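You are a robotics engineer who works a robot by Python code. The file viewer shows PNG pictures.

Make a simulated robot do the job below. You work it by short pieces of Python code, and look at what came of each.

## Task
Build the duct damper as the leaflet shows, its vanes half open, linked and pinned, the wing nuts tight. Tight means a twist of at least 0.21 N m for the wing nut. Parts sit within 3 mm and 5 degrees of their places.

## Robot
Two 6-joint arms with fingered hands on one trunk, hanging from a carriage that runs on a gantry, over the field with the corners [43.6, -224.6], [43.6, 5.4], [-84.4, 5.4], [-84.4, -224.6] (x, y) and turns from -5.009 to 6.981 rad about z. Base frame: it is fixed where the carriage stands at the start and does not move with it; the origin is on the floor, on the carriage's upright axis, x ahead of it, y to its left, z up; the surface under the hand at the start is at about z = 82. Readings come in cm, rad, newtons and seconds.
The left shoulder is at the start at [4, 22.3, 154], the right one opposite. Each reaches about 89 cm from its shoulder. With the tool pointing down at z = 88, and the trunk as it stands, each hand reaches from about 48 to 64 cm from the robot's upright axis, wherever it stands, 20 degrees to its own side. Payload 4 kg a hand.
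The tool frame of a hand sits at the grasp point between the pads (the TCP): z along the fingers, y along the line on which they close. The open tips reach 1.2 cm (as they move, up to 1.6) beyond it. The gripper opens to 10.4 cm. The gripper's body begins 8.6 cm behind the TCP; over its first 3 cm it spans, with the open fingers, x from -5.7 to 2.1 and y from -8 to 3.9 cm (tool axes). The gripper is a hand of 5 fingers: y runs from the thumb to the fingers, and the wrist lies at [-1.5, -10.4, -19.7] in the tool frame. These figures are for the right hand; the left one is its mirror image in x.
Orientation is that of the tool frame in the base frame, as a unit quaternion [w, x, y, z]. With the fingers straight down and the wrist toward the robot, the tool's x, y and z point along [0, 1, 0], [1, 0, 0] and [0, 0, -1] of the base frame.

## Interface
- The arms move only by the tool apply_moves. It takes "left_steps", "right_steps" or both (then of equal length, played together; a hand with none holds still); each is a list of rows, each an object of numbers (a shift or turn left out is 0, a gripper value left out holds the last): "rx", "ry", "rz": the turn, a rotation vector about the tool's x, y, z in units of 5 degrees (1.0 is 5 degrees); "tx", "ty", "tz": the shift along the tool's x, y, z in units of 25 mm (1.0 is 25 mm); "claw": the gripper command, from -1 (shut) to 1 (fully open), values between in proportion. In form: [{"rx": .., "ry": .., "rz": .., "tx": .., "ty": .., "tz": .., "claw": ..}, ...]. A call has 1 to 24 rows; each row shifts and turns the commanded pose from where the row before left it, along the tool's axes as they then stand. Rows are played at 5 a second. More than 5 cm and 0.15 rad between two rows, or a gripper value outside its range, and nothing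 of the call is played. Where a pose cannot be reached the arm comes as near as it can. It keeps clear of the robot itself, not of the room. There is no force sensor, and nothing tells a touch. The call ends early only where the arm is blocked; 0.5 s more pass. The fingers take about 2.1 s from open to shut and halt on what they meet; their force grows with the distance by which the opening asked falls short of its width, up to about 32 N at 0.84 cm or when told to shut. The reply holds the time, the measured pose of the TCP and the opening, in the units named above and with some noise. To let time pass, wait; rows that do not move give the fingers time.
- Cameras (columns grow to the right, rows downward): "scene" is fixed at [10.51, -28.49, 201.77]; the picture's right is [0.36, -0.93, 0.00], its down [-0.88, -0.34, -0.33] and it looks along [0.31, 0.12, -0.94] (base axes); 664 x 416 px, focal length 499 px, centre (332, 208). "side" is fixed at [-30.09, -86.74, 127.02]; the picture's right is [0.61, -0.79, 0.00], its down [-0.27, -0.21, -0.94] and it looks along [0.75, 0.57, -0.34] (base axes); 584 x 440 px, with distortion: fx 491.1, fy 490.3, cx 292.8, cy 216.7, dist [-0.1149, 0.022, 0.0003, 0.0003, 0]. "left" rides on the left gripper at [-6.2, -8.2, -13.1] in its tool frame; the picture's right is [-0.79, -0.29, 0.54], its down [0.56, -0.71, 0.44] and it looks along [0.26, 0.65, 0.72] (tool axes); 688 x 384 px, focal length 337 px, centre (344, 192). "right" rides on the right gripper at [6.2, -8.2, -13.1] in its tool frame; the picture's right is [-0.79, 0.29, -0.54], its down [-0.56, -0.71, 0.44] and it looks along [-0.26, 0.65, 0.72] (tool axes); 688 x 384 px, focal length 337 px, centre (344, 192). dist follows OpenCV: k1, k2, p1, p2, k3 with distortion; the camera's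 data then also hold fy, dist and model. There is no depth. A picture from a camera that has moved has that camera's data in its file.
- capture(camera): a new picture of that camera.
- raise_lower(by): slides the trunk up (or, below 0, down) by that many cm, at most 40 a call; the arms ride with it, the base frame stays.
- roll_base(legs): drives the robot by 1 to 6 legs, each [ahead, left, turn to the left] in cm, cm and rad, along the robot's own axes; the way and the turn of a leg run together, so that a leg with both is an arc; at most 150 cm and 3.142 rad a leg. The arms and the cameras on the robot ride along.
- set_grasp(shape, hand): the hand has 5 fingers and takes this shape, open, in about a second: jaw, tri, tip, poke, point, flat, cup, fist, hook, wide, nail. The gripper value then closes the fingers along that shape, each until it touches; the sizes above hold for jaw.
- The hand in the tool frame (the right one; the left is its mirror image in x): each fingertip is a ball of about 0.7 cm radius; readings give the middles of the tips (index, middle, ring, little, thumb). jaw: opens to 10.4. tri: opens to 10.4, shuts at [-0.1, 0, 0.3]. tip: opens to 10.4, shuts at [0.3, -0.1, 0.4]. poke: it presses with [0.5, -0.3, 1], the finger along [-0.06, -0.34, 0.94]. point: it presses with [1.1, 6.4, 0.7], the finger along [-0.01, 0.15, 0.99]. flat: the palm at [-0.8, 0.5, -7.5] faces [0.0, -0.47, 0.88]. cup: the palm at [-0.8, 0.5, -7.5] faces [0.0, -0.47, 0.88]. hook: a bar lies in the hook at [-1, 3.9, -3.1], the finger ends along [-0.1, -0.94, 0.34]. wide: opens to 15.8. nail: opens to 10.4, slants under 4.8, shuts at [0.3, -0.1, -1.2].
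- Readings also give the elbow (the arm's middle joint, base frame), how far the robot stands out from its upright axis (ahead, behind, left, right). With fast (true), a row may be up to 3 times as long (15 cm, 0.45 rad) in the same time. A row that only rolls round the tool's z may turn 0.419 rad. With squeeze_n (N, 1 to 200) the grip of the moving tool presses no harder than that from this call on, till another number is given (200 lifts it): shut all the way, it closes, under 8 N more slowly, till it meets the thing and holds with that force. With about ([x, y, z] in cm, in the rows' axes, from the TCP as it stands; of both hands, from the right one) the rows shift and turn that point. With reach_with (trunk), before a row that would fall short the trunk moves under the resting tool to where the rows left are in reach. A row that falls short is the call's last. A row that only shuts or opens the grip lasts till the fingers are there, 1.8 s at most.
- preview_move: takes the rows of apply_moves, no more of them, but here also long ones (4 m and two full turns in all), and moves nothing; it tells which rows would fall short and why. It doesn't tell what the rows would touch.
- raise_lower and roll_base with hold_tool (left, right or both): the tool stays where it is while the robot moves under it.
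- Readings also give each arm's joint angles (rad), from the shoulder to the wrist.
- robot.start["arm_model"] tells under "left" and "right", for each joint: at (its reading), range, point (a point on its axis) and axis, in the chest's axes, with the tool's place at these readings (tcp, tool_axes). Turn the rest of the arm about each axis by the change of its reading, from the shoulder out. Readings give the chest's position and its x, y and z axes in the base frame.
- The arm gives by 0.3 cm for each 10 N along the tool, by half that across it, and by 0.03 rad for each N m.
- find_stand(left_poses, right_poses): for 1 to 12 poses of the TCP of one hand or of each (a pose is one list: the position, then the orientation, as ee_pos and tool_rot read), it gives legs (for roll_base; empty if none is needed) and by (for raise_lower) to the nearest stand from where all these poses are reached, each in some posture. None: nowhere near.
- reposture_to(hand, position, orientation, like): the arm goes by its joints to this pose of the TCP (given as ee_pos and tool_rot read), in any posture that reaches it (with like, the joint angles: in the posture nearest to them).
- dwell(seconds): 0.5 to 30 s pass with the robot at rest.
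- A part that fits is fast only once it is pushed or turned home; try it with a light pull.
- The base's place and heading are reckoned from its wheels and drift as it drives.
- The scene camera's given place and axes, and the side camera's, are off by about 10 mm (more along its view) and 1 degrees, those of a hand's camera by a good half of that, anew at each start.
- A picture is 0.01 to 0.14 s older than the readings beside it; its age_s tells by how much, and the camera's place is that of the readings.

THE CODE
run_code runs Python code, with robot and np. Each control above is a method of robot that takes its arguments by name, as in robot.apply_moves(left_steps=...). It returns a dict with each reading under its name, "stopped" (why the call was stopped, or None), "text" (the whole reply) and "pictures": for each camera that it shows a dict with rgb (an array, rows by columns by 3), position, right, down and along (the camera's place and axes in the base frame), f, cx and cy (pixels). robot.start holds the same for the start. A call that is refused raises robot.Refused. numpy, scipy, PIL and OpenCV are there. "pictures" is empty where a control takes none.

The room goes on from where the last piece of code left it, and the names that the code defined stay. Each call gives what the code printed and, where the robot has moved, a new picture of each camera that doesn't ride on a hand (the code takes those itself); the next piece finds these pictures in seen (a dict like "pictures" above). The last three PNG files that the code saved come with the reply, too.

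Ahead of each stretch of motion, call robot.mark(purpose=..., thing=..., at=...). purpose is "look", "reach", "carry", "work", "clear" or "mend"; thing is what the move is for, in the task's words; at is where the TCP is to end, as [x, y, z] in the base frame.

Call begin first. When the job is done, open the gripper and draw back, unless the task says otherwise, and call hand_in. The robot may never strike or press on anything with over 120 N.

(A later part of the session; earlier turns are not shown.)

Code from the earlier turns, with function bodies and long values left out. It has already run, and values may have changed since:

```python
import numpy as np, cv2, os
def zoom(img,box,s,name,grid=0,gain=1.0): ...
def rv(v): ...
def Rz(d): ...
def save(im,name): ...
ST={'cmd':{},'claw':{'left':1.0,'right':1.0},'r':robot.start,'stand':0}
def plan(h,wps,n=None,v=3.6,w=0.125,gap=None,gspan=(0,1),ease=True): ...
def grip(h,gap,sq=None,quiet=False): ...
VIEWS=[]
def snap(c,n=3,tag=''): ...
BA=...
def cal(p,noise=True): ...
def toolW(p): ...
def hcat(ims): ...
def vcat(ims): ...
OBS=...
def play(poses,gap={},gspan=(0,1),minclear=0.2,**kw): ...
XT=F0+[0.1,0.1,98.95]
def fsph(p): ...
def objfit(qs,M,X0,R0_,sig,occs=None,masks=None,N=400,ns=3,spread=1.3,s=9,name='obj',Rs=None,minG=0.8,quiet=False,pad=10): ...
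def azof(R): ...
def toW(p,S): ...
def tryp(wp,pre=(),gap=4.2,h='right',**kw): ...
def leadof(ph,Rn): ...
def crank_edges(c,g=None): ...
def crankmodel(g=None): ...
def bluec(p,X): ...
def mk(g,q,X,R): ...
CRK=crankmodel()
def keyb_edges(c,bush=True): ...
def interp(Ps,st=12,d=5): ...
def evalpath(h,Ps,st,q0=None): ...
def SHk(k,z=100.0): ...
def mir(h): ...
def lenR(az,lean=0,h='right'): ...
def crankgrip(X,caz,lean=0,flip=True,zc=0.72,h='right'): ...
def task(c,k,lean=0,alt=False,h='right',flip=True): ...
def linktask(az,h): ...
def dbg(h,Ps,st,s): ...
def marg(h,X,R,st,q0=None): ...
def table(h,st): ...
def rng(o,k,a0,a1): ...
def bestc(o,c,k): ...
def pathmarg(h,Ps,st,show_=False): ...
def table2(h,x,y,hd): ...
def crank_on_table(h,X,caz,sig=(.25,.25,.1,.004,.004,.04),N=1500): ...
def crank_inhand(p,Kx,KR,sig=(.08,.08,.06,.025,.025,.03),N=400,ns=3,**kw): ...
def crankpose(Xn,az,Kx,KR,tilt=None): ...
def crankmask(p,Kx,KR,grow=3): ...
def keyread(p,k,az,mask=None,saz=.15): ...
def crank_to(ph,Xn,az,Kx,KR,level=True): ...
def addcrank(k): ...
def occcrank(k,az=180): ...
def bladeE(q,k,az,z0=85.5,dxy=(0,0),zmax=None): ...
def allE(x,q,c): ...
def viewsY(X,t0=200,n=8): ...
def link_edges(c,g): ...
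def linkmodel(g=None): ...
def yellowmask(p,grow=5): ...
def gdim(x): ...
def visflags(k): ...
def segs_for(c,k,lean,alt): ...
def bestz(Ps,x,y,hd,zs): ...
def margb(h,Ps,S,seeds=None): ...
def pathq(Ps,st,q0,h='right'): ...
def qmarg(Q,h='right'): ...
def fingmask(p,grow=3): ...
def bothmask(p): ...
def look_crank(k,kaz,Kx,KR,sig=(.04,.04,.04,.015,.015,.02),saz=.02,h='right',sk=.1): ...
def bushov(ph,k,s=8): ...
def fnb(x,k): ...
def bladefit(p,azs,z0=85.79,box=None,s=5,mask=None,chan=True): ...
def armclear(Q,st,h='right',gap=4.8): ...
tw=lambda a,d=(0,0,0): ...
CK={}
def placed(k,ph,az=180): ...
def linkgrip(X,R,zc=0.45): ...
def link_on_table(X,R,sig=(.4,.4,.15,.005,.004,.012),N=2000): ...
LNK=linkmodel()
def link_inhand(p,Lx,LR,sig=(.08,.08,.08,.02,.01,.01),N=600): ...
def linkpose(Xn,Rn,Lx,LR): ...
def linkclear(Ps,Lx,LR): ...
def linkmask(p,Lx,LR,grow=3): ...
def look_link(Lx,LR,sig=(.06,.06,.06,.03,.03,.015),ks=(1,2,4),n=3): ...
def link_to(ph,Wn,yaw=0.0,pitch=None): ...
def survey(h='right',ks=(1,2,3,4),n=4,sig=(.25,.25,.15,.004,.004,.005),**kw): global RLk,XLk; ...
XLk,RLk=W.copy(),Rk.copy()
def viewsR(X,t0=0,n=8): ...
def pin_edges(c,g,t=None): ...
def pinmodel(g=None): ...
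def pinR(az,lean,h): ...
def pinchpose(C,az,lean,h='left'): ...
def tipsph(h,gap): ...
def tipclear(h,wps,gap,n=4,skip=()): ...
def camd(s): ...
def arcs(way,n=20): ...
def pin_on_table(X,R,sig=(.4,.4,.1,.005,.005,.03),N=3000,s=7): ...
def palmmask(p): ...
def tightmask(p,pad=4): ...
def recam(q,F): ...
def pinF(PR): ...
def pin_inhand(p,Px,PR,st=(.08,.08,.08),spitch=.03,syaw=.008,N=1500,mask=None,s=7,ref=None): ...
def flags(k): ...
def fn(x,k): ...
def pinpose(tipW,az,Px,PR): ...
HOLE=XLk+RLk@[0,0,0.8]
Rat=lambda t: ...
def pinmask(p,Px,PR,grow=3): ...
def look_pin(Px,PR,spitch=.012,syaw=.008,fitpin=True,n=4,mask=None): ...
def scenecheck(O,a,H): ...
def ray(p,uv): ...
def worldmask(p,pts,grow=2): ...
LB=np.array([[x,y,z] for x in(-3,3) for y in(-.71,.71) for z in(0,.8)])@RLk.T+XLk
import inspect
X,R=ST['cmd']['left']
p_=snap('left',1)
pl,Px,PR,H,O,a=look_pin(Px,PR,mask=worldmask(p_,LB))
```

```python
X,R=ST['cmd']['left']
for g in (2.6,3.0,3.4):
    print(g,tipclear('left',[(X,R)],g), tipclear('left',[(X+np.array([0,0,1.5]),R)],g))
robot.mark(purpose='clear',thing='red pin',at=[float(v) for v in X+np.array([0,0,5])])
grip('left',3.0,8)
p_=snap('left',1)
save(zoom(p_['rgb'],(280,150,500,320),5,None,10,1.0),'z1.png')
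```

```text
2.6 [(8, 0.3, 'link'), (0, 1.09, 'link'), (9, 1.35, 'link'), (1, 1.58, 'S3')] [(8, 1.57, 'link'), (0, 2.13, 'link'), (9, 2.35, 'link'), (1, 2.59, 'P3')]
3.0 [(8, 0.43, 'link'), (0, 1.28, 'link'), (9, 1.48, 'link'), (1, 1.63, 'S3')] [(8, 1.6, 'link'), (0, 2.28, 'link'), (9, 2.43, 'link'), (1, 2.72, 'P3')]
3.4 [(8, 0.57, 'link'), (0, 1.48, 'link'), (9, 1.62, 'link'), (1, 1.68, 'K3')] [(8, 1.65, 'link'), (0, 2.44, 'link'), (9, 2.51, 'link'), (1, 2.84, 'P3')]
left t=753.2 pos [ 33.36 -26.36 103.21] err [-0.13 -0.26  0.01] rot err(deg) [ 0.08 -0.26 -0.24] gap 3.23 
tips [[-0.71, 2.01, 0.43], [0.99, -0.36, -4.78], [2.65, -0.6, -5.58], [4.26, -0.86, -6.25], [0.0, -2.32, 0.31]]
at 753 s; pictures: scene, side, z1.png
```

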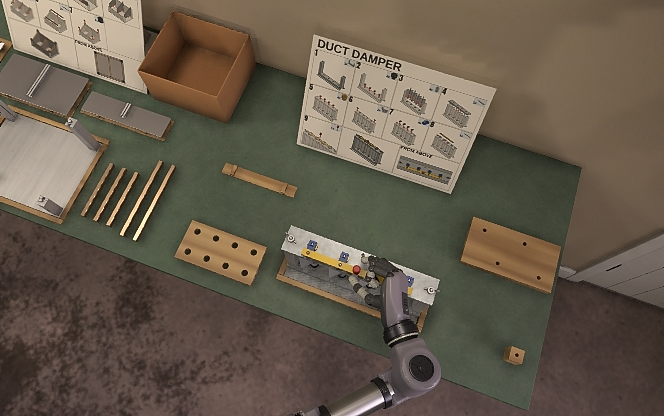

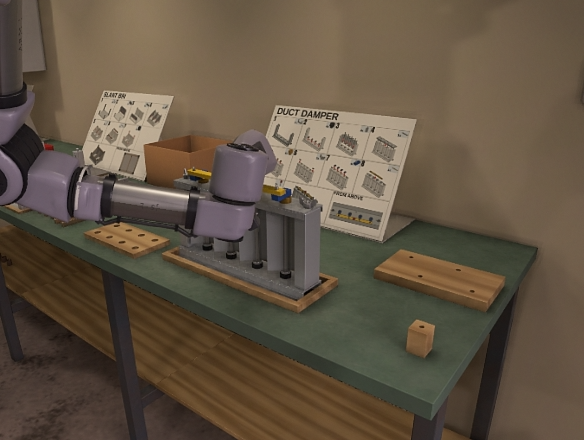

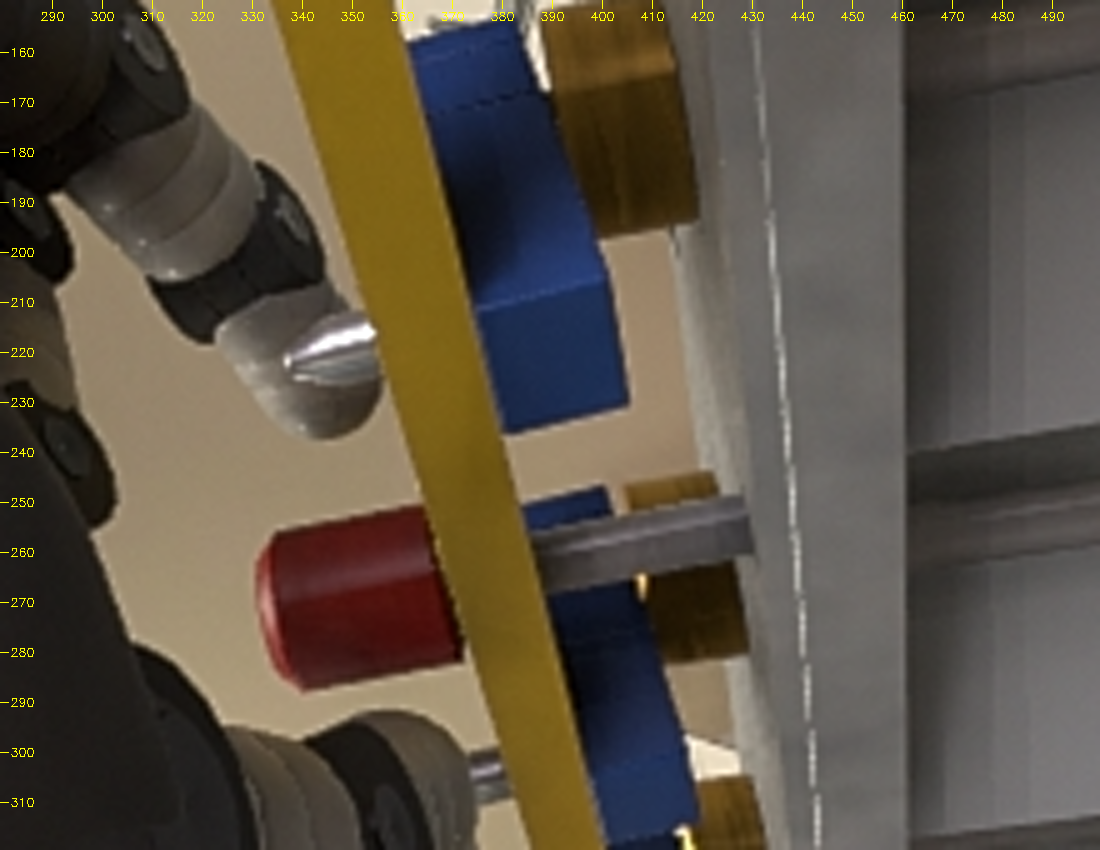

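```python
import inspect
p_=snap('left',4)
q=cal(p_)
# carry camera nudge from last view
BA['view'][p_['id']]=BA['view'][pl['id']]
Px2,PR2,im=pin_inhand(p_,Px,PR,st=(.08,.08,.08),spitch=.06,syaw=.06,N=1500,mask=worldmask(p_,LB),s=5)
Xw,Rw=toolW(p_);O2=Xw+Rw@Px2;a2=Rw@PR2[:,2]
print(O2,a2,np.degrees(np.arccos(a2[2])), 'at channel',O2+a2*(98.95-O2[2])/a2[2]-[XT[0]-2.1,XT[1],98.95])
save(im,'a.png')
```

```text
pin (yaw,pitch) moved [-0.01 -0.06 -0.03] [ 1.64 -1.4  -0.  ] sd [0.06 0.03 0.02] [0.69 1.43 0.06] q 0.67 [9.1 9.1 9.  9. ]
tips in pin frame (across, pinch, axis) [array([0.23, 2.28, 0.87]), array([ 0.26, -2.11,  0.67])] axis [ 0.92  0.2  -0.33] tip [-4.55 -1.19  2.15]
[ 33.18 -25.96 101.89] [-0.03  0.03  1.  ] 2.2317600817168035 at channel [-0.07 -0.08  0.  ]
at 753 s; pictures: a.png
```

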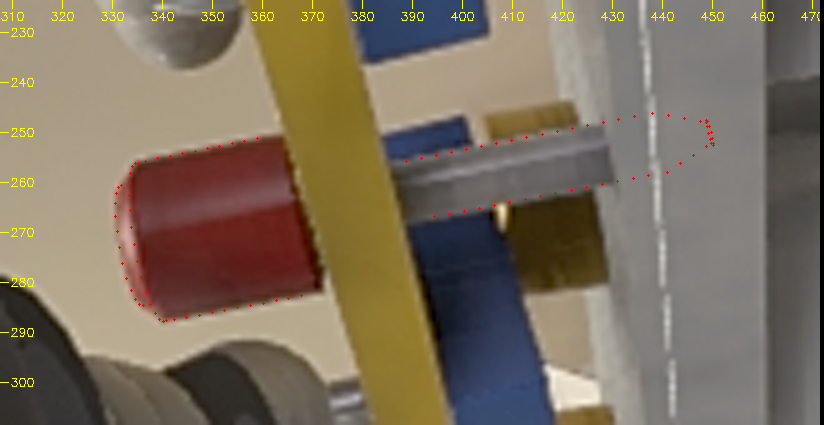

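```python
BK=(XLk.copy(),RLk.copy(),{k:(v[0].copy(),v[1].copy()) for k,v in CK.items()})
for k in CK: print(k,(CK[k][0]-SHk(k,100.05)).round(2),'az %.1f tilt %.1f side %.1f'%(azof(CK[k][1])%360,np.degrees(CK[k][1][0,2]),np.degrees(CK[k][1][1,2])))
save(p_['rgb'],'z1.png')
X,R=ST['cmd']['left']
wp=[(X+np.array([0,0,4.0]),R),(X+np.array([-2,-1,8.0]),R)]
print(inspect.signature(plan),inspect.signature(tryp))
tryp(wp,gap=3.0,h='left')
```

```text
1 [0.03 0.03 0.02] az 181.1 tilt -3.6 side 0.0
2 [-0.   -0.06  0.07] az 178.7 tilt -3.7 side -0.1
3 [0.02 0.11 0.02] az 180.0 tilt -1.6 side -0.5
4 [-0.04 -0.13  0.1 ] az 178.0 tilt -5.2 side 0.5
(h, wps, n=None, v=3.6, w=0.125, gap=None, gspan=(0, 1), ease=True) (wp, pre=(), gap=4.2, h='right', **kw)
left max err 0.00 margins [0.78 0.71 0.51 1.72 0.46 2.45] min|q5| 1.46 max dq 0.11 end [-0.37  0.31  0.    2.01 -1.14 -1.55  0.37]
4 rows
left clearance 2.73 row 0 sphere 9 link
at 753 s; pictures: z1.png
```

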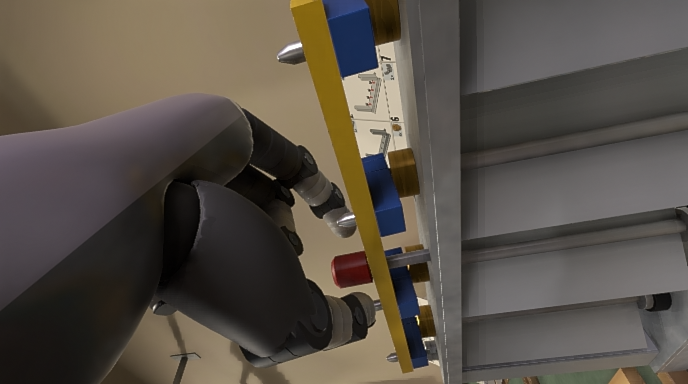

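```python
ph=survey('left',ks=(1,2,3,4))
save(zoom(ph['rgb'],(270,0,450,384),4,None,10,1.2),'z1.png')
```

```text
cam nudge [-0.62 -0.3   0.12] [-0.04  0.16  0.  ] sd [0.06 0.08 0.03] rms 0.34 q 0.77 [9.2 9.2 9.1 9.1 9.1]
link centre - nominal [-0.07 -0.06  0.01] yaw -0.13 pitch 0.15 roll 1.87
crank 1 [ 0.12 -0.01 -0.04] az 181.7 tilt -1.0 side 0.6
crank 2 [-0.17  0.09  0.13] az 181.3 tilt -5.4 side 0.4
crank 3 [0.02 0.05 0.14] az 175.2 tilt -6.0 side 0.0
crank 4 [-0.11 -0.07  0.12] az 182.7 tilt -5.5 side 0.1
at 753 s; pictures: b.png, a.png, z1.png
```

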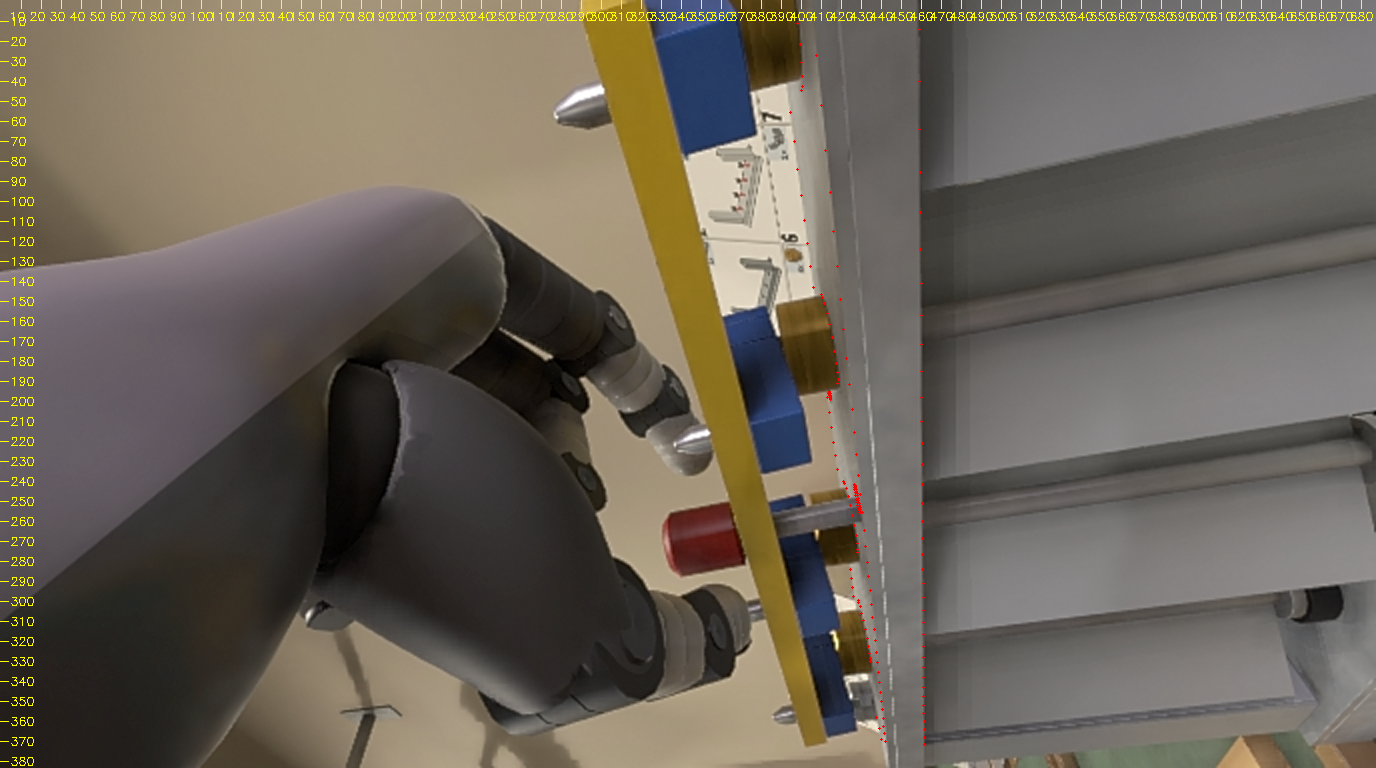

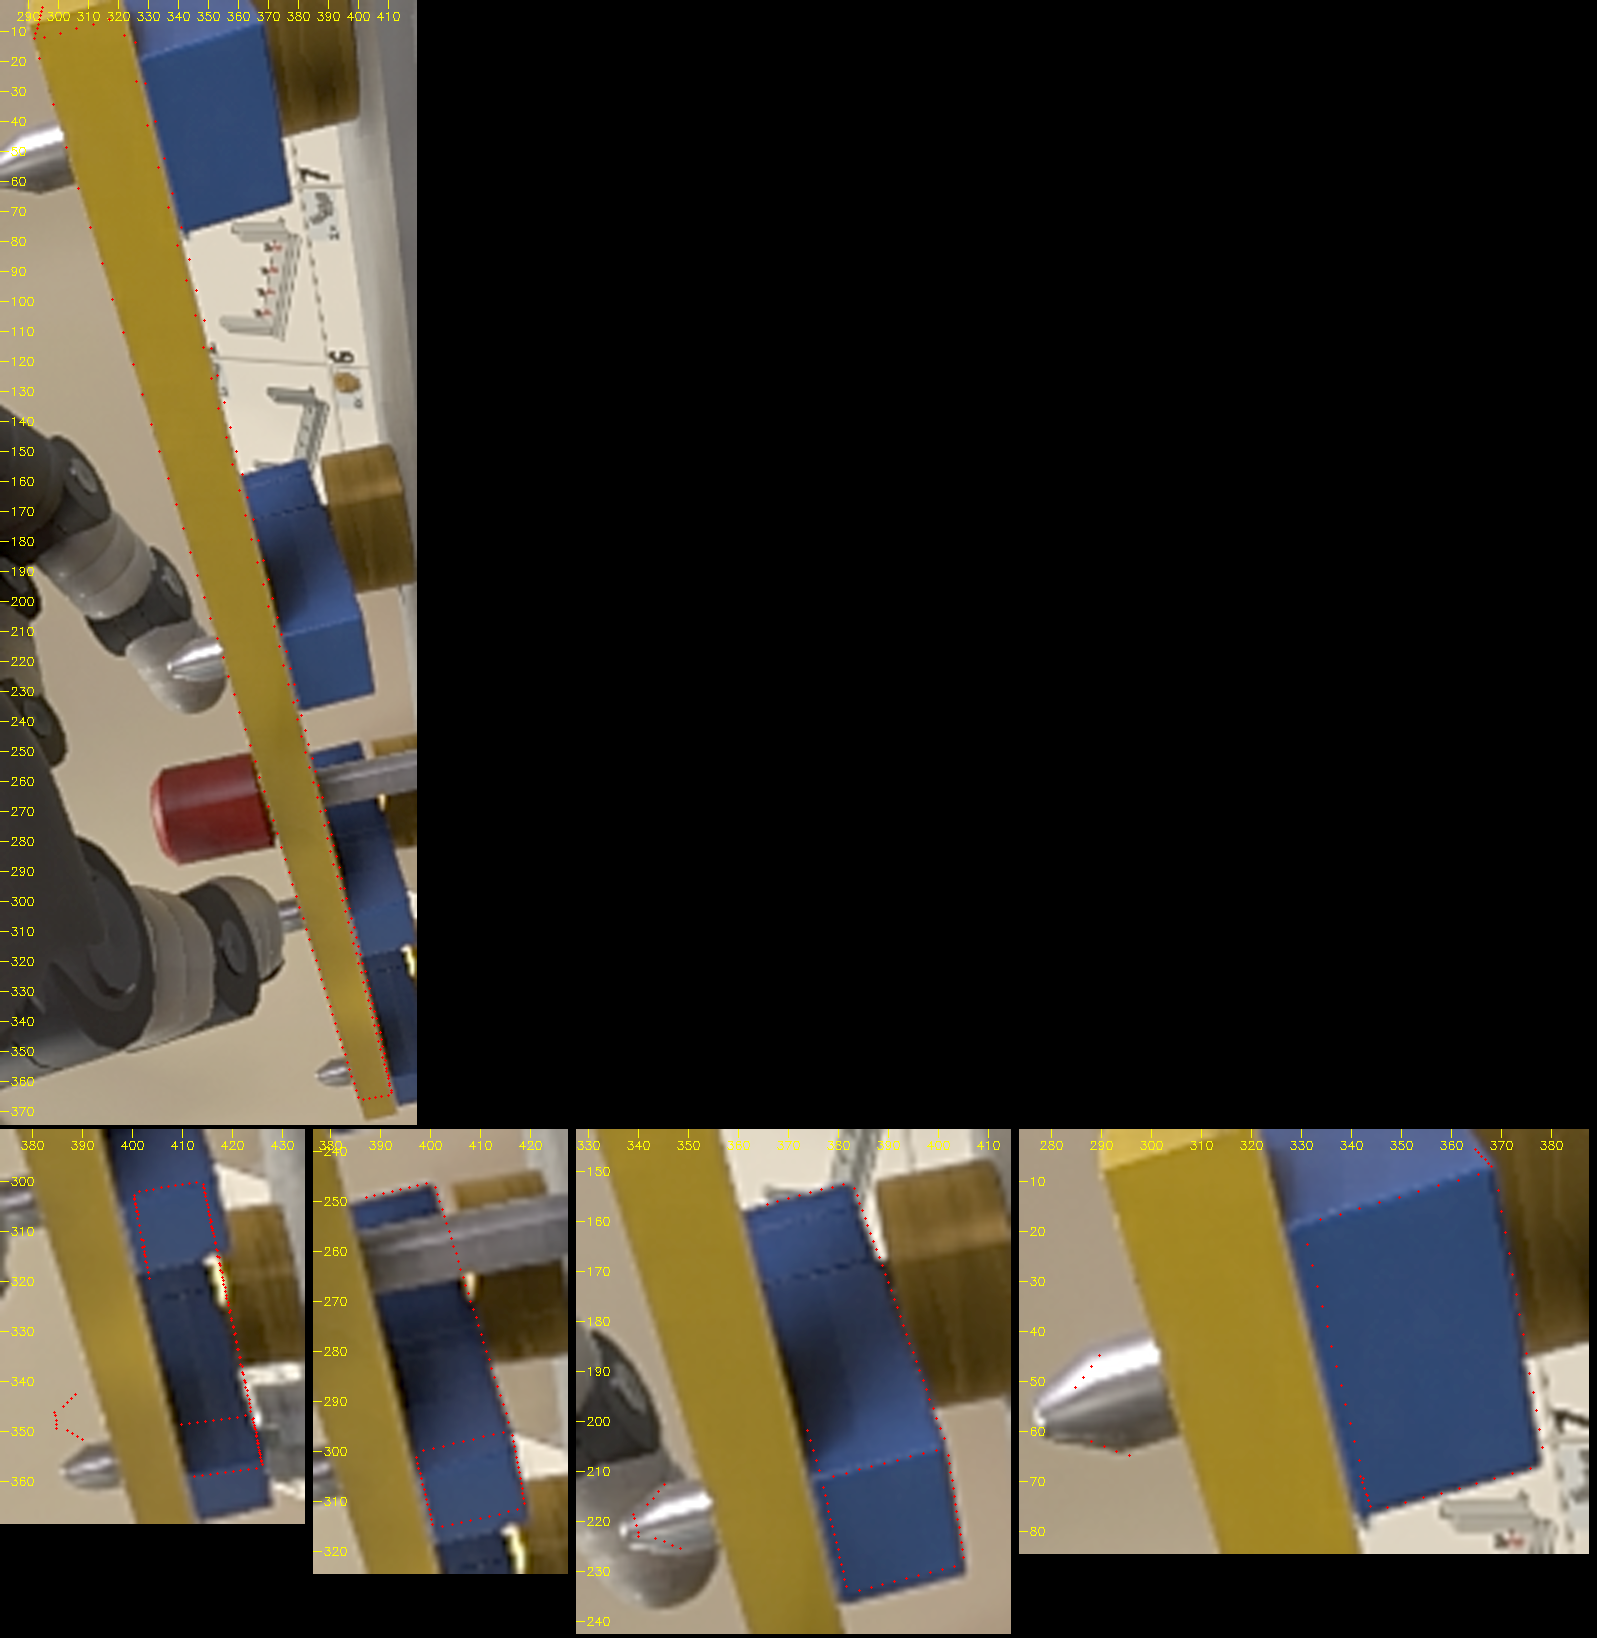

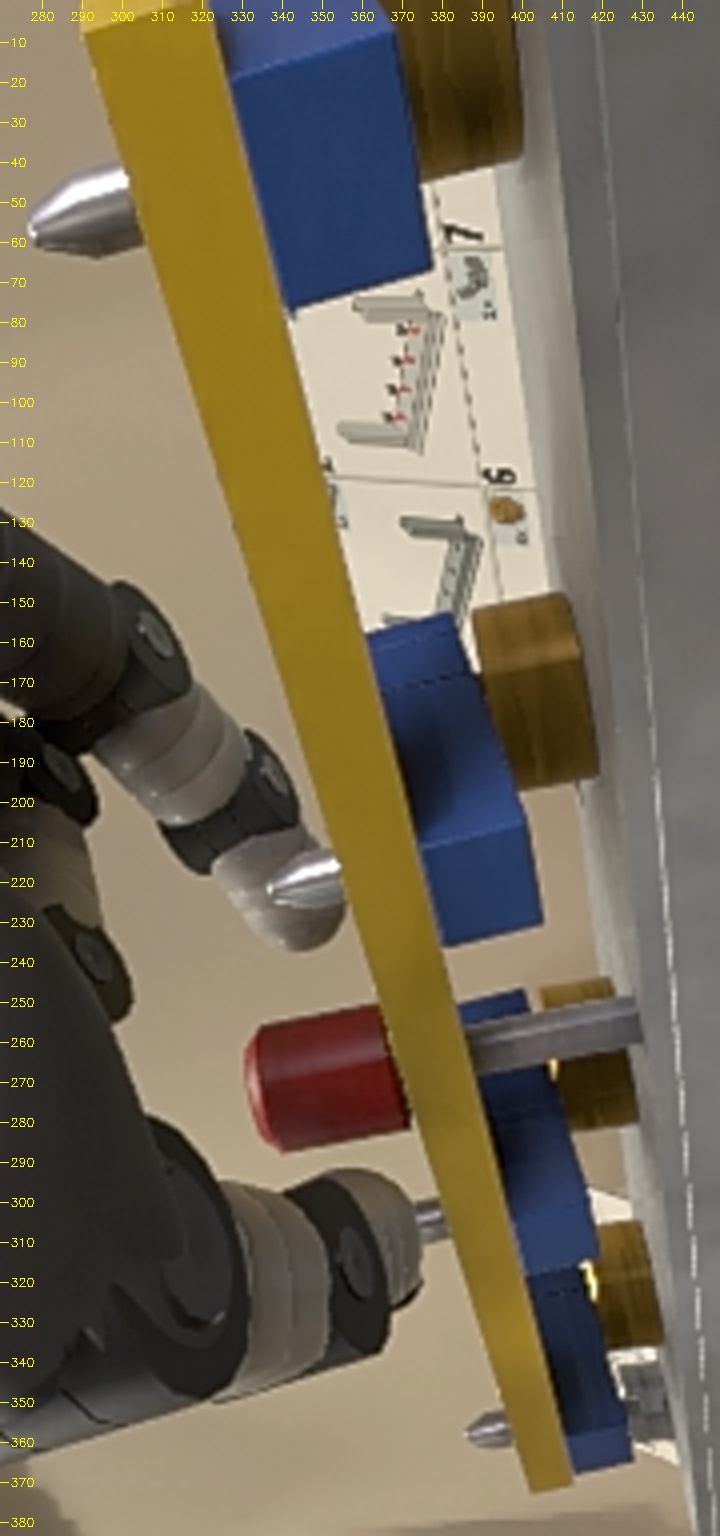

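```python
XLk,RLk=BK[0].copy(),BK[1].copy();CK={k:(v[0].copy(),v[1].copy()) for k,v in BK[2].items()}
ph=snap('left',10);BA['view'][ph['id']]=BA['view'][pl['id']].copy();q=cal(ph)
print(q['position'])
oc=toW(ph,fsph(ph)+[0,0,0,0.1]);pm=palmmask(ph)&tightmask(ph,2)
pins=np.array([np.r_[XLk+RLk@[x,0,z],0.36] for x in(-10.5,-3.5,3.5,10.5) for z in(0.8,1.1,1.4)])
XL2,RL2,im=objfit([q],LNK,XLk,RLk,(.1,.1,.08,.04,.005,.008),occs=[np.vstack([oc,pins])],masks=[pm],N=1000,ns=3,name='link',s=3,quiet=True)
print('link centre - nominal',XL2-[XT[0]-2.1,XT[1],101.12],'yaw %.2f pitch %.2f roll %.2f'%(azof(RL2)+90,np.degrees(RL2[2,0]),np.degrees(RL2[2,1])))
lo=np.array([np.r_[XL2+RL2@[x,y,z],0.42] for x in np.arange(-11.6,11.7,0.3) for y in(-.4,0,.4) for z in(0.3,0.5)]);ims=[]
for k in (1,2,3,4):
    X,R,i3=objfit([q],CRK,*CK[k],(.08,.08,.06,.03,.04,.04),occs=[np.vstack([oc,lo])],masks=[pm],N=1500,ns=5,pad=10,s=6,quiet=True);ims.append(i3)
    print('crank',k,(X-SHk(k,100.05)).round(2),'az %.1f tilt %.1f side %.1f'%(azof(R)%360,np.degrees(R[0,2]),np.degrees(R[1,2])))
save(im,'b.png');save(hcat(ims),'a.png')
print({k:(np.shape(v) if hasattr(v,'__len__') and not isinstance(v,(list,dict)) else type(v)) for k,v in CRK.items()})
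```

```text
[ 23.14 -39.5  100.14]
link centre - nominal [-0.16 -0.04 -0.14] yaw -0.31 pitch -0.01 roll 1.60
crank 1 [0.   0.04 0.08] az 179.7 tilt -5.0 side 1.5
crank 2 [-0.04 -0.06  0.11] az 179.6 tilt -5.9 side 0.5
crank 3 [0.08 0.   0.11] az 177.1 tilt -6.1 side -0.1
crank 4 [ 0.   -0.15  0.11] az 177.9 tilt -6.1 side 0.2
{'edges': <class 'function'>, 'solids': <class 'list'>, 'c': (3,)}
at 753 s; pictures: b.png, a.png
```

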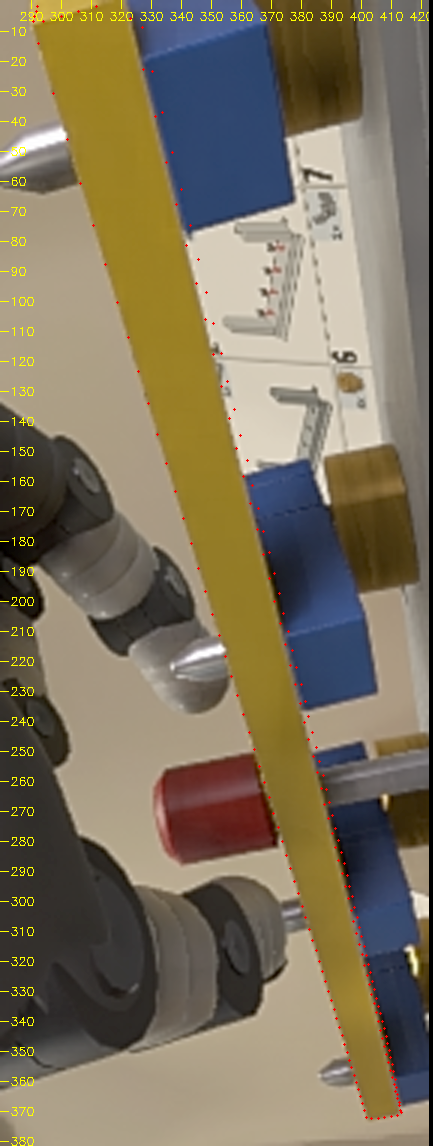

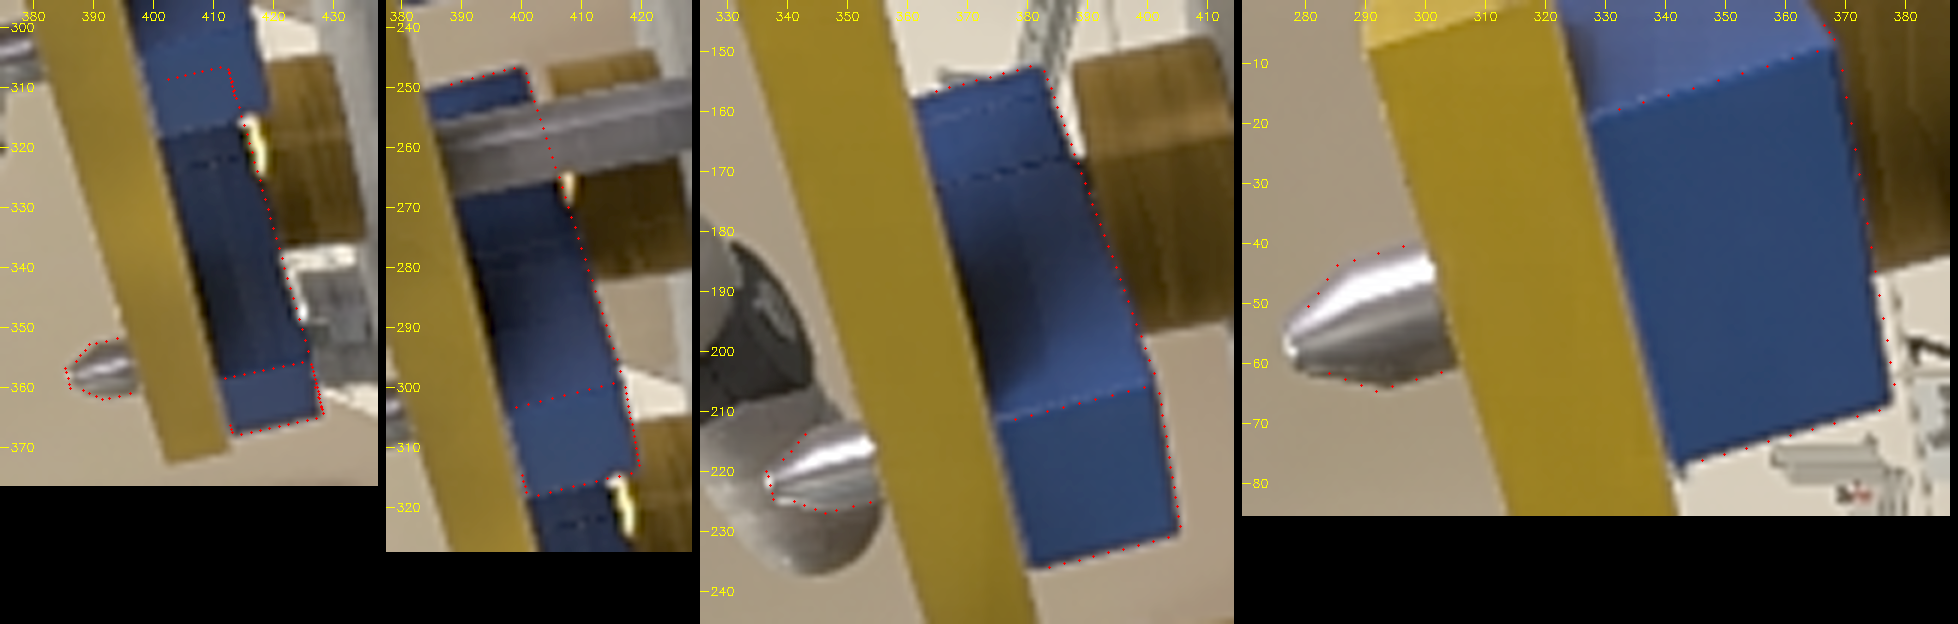

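```python
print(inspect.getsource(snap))
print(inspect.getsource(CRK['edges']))
print(CRK['solids'])
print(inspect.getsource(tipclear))
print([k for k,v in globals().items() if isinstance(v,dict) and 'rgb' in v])
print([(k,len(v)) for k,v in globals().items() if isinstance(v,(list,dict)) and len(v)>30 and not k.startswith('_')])
```

```text
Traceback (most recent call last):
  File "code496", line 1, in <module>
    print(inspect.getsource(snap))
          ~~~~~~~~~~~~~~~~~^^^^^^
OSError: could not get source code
at 753 s; pictures: none, as the robot has not moved
```

```python
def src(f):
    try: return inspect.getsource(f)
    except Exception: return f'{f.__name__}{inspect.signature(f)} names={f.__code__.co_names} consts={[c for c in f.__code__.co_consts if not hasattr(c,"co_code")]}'
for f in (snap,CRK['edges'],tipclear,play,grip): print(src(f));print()
print(CRK['solids'])
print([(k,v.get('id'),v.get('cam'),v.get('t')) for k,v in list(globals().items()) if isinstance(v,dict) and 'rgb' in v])
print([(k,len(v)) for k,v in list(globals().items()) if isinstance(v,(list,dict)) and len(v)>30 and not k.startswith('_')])
print(ph.keys())
```

```text
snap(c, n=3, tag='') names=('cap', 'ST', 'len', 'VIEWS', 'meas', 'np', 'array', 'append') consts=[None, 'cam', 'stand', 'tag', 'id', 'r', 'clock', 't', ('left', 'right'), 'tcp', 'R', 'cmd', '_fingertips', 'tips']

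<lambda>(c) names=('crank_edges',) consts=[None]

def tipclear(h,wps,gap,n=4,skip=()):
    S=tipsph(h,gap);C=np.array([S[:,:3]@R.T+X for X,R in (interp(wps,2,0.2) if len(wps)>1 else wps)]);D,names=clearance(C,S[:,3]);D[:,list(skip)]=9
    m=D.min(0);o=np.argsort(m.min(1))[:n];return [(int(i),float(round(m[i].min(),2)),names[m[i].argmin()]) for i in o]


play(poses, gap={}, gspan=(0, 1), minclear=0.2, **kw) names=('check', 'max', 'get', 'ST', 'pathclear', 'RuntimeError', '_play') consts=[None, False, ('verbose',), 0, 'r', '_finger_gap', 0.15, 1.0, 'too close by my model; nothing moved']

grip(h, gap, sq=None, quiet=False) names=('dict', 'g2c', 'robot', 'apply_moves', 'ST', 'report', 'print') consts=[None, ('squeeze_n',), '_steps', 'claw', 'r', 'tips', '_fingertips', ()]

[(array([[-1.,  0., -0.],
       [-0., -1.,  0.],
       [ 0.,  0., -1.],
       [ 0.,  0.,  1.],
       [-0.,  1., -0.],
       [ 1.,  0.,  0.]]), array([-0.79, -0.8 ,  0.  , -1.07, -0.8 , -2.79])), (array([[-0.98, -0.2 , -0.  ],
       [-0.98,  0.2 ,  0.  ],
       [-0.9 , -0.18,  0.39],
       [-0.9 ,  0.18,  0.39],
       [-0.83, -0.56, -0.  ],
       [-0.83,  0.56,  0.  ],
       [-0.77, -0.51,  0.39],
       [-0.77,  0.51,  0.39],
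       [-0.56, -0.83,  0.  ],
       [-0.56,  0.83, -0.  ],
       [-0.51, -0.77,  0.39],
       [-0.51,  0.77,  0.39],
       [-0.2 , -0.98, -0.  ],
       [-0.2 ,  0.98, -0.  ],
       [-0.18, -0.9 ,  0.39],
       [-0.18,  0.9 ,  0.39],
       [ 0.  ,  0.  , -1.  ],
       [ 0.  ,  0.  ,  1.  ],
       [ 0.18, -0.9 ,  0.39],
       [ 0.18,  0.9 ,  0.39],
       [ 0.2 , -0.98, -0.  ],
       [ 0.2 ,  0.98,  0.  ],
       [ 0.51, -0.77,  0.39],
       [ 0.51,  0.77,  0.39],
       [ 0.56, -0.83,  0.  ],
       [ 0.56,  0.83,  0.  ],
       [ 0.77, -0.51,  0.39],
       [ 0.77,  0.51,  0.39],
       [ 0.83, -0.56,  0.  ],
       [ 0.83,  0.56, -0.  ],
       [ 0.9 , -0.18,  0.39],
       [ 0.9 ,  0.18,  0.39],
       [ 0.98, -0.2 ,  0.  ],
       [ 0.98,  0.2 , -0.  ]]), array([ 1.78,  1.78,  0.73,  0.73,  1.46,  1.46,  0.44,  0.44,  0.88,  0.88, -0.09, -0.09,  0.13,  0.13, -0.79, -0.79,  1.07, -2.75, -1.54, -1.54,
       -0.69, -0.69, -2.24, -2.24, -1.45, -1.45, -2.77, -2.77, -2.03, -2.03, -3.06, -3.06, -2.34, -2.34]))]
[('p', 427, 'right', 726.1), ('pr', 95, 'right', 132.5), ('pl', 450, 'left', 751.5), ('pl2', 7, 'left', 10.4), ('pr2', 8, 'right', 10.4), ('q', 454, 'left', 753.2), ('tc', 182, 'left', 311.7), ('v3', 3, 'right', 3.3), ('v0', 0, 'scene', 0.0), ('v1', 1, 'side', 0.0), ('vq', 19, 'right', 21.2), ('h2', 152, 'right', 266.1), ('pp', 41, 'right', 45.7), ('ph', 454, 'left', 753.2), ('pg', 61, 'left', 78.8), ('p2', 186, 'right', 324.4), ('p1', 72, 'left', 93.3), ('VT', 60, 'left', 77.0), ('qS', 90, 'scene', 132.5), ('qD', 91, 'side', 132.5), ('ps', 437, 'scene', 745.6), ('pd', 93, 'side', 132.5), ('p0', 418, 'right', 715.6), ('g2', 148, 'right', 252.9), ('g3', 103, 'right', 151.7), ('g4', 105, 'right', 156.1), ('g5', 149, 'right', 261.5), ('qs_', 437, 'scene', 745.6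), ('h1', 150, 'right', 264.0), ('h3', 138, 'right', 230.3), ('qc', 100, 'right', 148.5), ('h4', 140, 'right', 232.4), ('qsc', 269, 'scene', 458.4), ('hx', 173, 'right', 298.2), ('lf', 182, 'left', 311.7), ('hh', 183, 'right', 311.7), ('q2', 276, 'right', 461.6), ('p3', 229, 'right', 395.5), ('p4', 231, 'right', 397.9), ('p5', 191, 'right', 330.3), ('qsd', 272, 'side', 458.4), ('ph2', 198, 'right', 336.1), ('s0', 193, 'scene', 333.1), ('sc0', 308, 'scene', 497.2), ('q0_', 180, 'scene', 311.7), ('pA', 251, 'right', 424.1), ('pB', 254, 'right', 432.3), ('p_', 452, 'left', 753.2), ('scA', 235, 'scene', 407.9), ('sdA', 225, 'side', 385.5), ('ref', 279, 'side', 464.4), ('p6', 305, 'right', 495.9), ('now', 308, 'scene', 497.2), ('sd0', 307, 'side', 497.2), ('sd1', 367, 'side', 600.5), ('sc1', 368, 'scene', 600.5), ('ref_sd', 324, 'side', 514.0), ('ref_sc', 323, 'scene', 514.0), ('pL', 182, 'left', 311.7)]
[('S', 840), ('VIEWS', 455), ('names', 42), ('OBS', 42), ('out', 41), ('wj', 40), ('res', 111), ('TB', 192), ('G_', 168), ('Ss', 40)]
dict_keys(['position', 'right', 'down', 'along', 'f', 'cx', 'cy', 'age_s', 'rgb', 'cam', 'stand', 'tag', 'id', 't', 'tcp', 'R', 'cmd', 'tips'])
at 753 s; pictures: none, as the robot has not moved
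```

```python
for v in VIEWS[372:]:
    c=cal(v)['position'] if v['cam'] in('left','right') else np.zeros(3)
    print(v['id'],v['cam'],v['t'],c.round(1), v['id'] in BA['view'])
print(OBS[-20:] if isinstance(OBS,list) else {k:OBS[k] for k in list(OBS)[-22:]})
```

```text
372 right 605.5 [ 25.4   0.5 112.1] False
373 right 610.1 [17.1 -8.9 99.8] False
374 right 611.5 [17.  -8.9 96.2] False
375 right 611.5 [17.  -8.9 96.2] False
376 right 612.6 [17.  -9.  96.2] False
377 right 616.3 [ 34.  -26.4 117. ] True
378 right 617.4 [ 34.6 -26.5 115.4] True
379 right 617.4 [ 34.6 -26.5 115.4] True
380 right 618.3 [ 34.5 -26.7 114.5] True
381 right 619.2 [ 34.5 -26.6 114. ] True
382 right 623.0 [ 26.7  -8.7 114.2] True
383 right 625.8 [ 26.7  -8.7 118. ] True
384 right 629.3 [ 27.5 -10.1 100.8] False
385 right 630.5 [ 27.7 -10.1  97.3] False
386 right 631.8 [ 27.6 -10.1  97.2] False
387 right 634.9 [ 38.4 -27.5 118.1] True
388 right 635.8 [ 39.6 -27.5 116.5] True
389 right 636.7 [ 39.6 -27.5 115.7] True
390 right 640.1 [ 26.2 -32.4 115.1] True
391 right 640.8 [ 26.6 -31.5 115. ] True
392 right 643.5 [ 26.6 -31.5 119.1] True
393 right 646.8 [ 44.5 -15.9 112.6] False
394 right 650.3 [ 42.  -27.5 101.1] False
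395 right 652.2 [ 42.2 -27.8  97.8] False
396 right 654.4 [ 42.3 -27.8  97.9] False
397 right 661.2 [ 34.1 -14.3 120.1] True
398 right 662.6 [ 33.1 -14.2 118. ] True
399 right 663.2 [ 32.9 -14.4 117.3] True
400 right 664.1 [ 32.8 -14.4 116.3] True
401 right 667.1 [ 26.6 -23.3 115.8] True
402 right 669.5 [ 26.7 -22.3 115.8] True
403 right 672.3 [ 26.8 -22.3 119.8] True
404 right 677.3 [ 37.2  21.1 101. ] False
405 right 678.6 [36.5 21.5 97.3] False
406 right 679.9 [36.5 21.5 97.3] False
407 right 686.0 [ 38.4 -20.1 117.8] True
408 right 686.8 [ 38.2 -19.5 116.3] True
409 right 687.8 [ 38.3 -19.5 115.4] True
410 right 691.1 [ 25.9 -25.  114.8] True
411 right 692.4 [ 26.3 -24.2 114.8] True
412 right 695.3 [ 26.3 -24.2 119.2] True
413 right 703.5 [52.9 -2.7 99.9] False
414 right 705.5 [52.6 -1.9 96.4] False
415 right 707.1 [52.6 -1.9 96.3] False
416 right 708.2 [52.5 -2.  99.4] False
417 right 711.3 [ 52.6  -1.9 119.8] False
418 right 715.6 [ 24.4 -19.7 118. ] True
419 right 716.8 [ 24.6 -19.3 116.5] True
420 right 718.1 [ 24.7 -19.5 115.6] True
421 right 719.4 [ 24.8 -19.2 114.8] True
422 right 719.7 [ 24.8 -19.1 114.7] True
423 right 720.8 [ 24.8 -19.3 114.7] True
424 right 721.5 [ 24.9 -19.5 114.7] True
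425 right 722.1 [ 24.9 -19.7 114.7] True
426 right 723.0 [ 24.8 -19.5 114.7] True
427 right 726.1 [ 24.9 -19.4 120.2] True
428 left 731.4 [ 27.6 -49.2 135.9] False
429 left 735.2 [ 21.5 -52.5 118.6] False
430 left 735.2 [ 21.5 -52.5 118.6] False
431 left 737.8 [ 21.5 -52.7 102.7] False
432 left 738.9 [ 22.8 -51.1  97.9] False
433 left 740.4 [ 22.8 -51.1  98.1] False
434 left 741.7 [ 22.3 -51.5 101. ] False
435 left 745.6 [ 23.  -39.6 105.3] False
436 left 745.6 [ 23.  -39.7 105.3] True
437 scene 745.6 [0. 0. 0.] False
438 scene 745.6 [0. 0. 0.] False
439 scene 745.6 [0. 0. 0.] False
440 left 746.8 [ 23.  -39.6 104.3] True
441 left 748.0 [ 23.3 -39.3 103.5] False
442 left 748.0 [ 23.1 -39.5 103.5] True
443 left 749.2 [ 23.  -39.5 101.3] False
444 left 749.2 [ 23.  -39.6 101.4] True
445 left 749.2 [ 23.  -39.5 101.3] False
446 left 749.2 [ 23.  -39.6 101.4] True
447 left 750.7 [ 23.3 -39.2 100.7] False
448 left 750.7 [ 23.2 -39.5 100.6] True
449 left 751.5 [ 23.2 -39.5 100.1] False
450 left 751.5 [ 23.1 -39.5 100.1] True
451 left 753.2 [ 23.2 -39.5 100.1] False
452 left 753.2 [ 23.1 -39.5 100.1] True
453 left 753.2 [ 22.6 -39.8 100.2] True
454 left 753.2 [ 23.1 -39.5 100.1] True
{'S4': (34.9, 35.8, -37, -36.1, 97, 101.4), 'V3': (np.float64(33.49252072997431), np.float64(37.16599003414198), np.float64(-32.670921592762866), np.float64(-26.443690816433946), 85, 97.8), 'S3': (np.float64(34.87925538205814), np.float64(35.779255382058146), np.float64(-30.007306204598404), np.float64(-29.107306204598405), 97, 101.4), 'V2': (np.float64(33.661955858009556), np.float64(36.99655490610673), np.float64(-25.760998477261488), np.float64(-19.35361393193532), 85, 97.8), 'S2': (np.float64(34.87925538205814), np.float64(35.779255382058146), np.float64(-23.007306204598404), np.float64(-22.107306204598405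), 97, 101.4), 'V1': (np.float64(34.010954406207524), np.float64(36.64755635790876), np.float64(-18.91090322824155), np.float64(-12.20370918095526), 85, 97.8), 'S1': (np.float64(34.87925538205814), np.float64(35.779255382058146), np.float64(-16.007306204598404), np.float64(-15.107306204598405), 97, 101.4), 'chan': (32.5, 38.15, -42.7, -9.4, 97.4, 98.95), 'B3': (np.float64(34.32925538205814), np.float64(36.529255382058146), np.float64(-30.557306204598405), np.float64(-28.3573062045984), 98.9, 100.1), 'B4': (np.float64(34.32925538205814), np.float64(36.529255382058146), np.float64(-37.557306204598405), np.float64(-35.3573062045984), 98.9, 100.1), 'rack': (25, 35.3, -3, 17.3, 82, 83.35), 'B2': (np.float64(34.32925538205814), np.float64(36.529255382058146), np.float64(-23.557306204598405), np.float64(-21.3573062045984), 98.9, 100.1), 'B1': (np.float64(34.32925538205814), np.float64(36.529255382058146), np.float64(-16.557306204598405), np.float64(-14.357306204598403), 98.9, 100.1), 'K1': (np.float64(32.57925538205814), np.float64(36.279255382058146), np.float64(-16.307306204598405), np.float64(-14.607306204598403), 100, 101.2), 'P1': (np.float64(32.97925538205814), np.float64(33.679255382058145), np.float64(-15.807306204598403), np.float64(-15.107306204598403), 101, 102.85), 'K4': (np.float64(32.57925538205814), np.float64(36.279255382058146), np.float64(-37.307306204598405), np.float64(-35.6073062045984), 100, 101.2), 'P4': (np.float64(32.97925538205814), np.float64(33.679255382058145), np.float64(-36.807306204598405), np.float64(-36.1073062045984), 101, 102.85), 'K2': (np.float64(32.57925538205814), np.float64(36.279255382058146), np.float64(-23.307306204598405), np.float64(-21.6073062045984), 100, 101.2), 'P2': (np.float64(32.97925538205814), np.float64(33.679255382058145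), np.float64(-22.807306204598405), np.float64(-22.1073062045984), 101, 102.85), 'K3': (np.float64(32.57925538205814), np.float64(36.279255382058146), np.float64(-30.307306204598405), np.float64(-28.6073062045984), 100, 101.2), 'P3': (np.float64(32.97925538205814), np.float64(33.679255382058145), np.float64(-29.807306204598405), np.float64(-29.1073062045984), 101, 102.85), 'link': (32.45, 34.05, -37.8, -14.1, 101, 101.95)}
at 753 s; pictures: none, as the robot has not moved
```

```python
def crankfit(ph,ks=(1,2,3,4),XL=None,RL=None,pin=None,s=5,init=None,verbose=True):
    q=cal(ph);oc=toW(ph,fsph(ph)+[0,0,0,0.1]);pm=palmmask(ph)&tightmask(ph,2)
    XL=XL2 if XL is None else XL;RL=RL2 if RL is None else RL
    lo=np.array([np.r_[XL+RL@[x,y,z],0.42] for x in np.arange(-11.6,11.7,0.3) for y in(-.4,0,.4) for z in(0.3,0.5)]);ims=[];out={}
    if pin is not None: lo=np.vstack([lo,[np.r_[pin+[0,0,z],0.32] for z in np.arange(-3.8,0,0.15)],[np.r_[pin+[0,0,z],0.85] for z in (0.5,0.9,1.3)]])
    for k in ks:
        X0=SHk(k,100.05)+[0,0,0.08];R0=rv([0,-np.radians(4),0])@Rz(np.pi) if False else None
        X0,R0=(init or CK)[k]
        try:
            X,R,i3=objfit([q],CRK,X0,R0,(.08,.08,.06,.03,.05,.04),occs=[np.vstack([oc,lo])],masks=[pm],N=1500,ns=5,pad=10,s=s,quiet=True);ims.append(i3);out[k]=(X,R)
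            if verbose: print(' crank',k,(X-SHk(k,100.05)).round(2),'az %.1f tilt %.1f side %.1f'%(azof(R)%360,np.degrees(R[0,2]),np.degrees(R[1,2])))
        except ValueError: print(k,'hidden')
    return out,hcat(ims)
rows=[]
for i in (436,440,442,446,448,450):
    v=VIEWS[i];print(i,v['t']);Xw,Rw=toolW(v)
    o,im=crankfit(v,ks=(2,3,4),pin=Xw+Rw@Px,s=4);rows.append(im)
save(vcat(rows[:3]),'a.png');save(vcat(rows[3:]),'b.png')
```

```text
436 745.6
 crank 2 [ 0.01 -0.03  0.03] az 179.3 tilt -4.2 side 0.4
 crank 3 [0.1  0.02 0.07] az 178.5 tilt -6.3 side -0.6
 crank 4 [ 0.02 -0.14  0.07] az 177.3 tilt -5.9 side 0.3
440 746.8
 crank 2 [-0.01 -0.04  0.04] az 178.5 tilt -4.2 side -0.5
 crank 3 [0.13 0.04 0.02] az 178.2 tilt -5.6 side 0.2
 crank 4 [ 0.04 -0.09  0.12] az 177.8 tilt -7.0 side -0.4
442 748.0
 crank 2 [ 0.01 -0.01  0.04] az 179.3 tilt -4.3 side 0.6
 crank 3 [0.15 0.07 0.03] az 178.4 tilt -5.5 side -0.2
 crank 4 [ 0.08 -0.11  0.11] az 177.4 tilt -7.1 side -0.3
446 749.2
 crank 2 [ 0.01 -0.04  0.09] az 180.0 tilt -6.0 side 1.2
 crank 3 [0.12 0.03 0.1 ] az 178.2 tilt -6.3 side -0.7
 crank 4 [ 0.07 -0.14  0.04] az 177.9 tilt -4.8 side 0.3
448 750.7
 crank 2 [ 0.01 -0.05  0.1 ] az 179.3 tilt -5.3 side 0.8
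 crank 3 [ 0.1  -0.    0.12] az 177.5 tilt -5.9 side -0.8
 crank 4 [ 0.05 -0.13  0.07] az 177.9 tilt -4.9 side 0.3
450 751.5
 crank 2 [-0.02 -0.06  0.11] az 179.6 tilt -5.5 side 0.5
 crank 3 [ 0.04 -0.04  0.12] az 177.4 tilt -5.8 side -0.6
 crank 4 [ 0.05 -0.14  0.09] az 177.9 tilt -5.5 side 0.6
at 753 s; pictures: a.png, b.png
```

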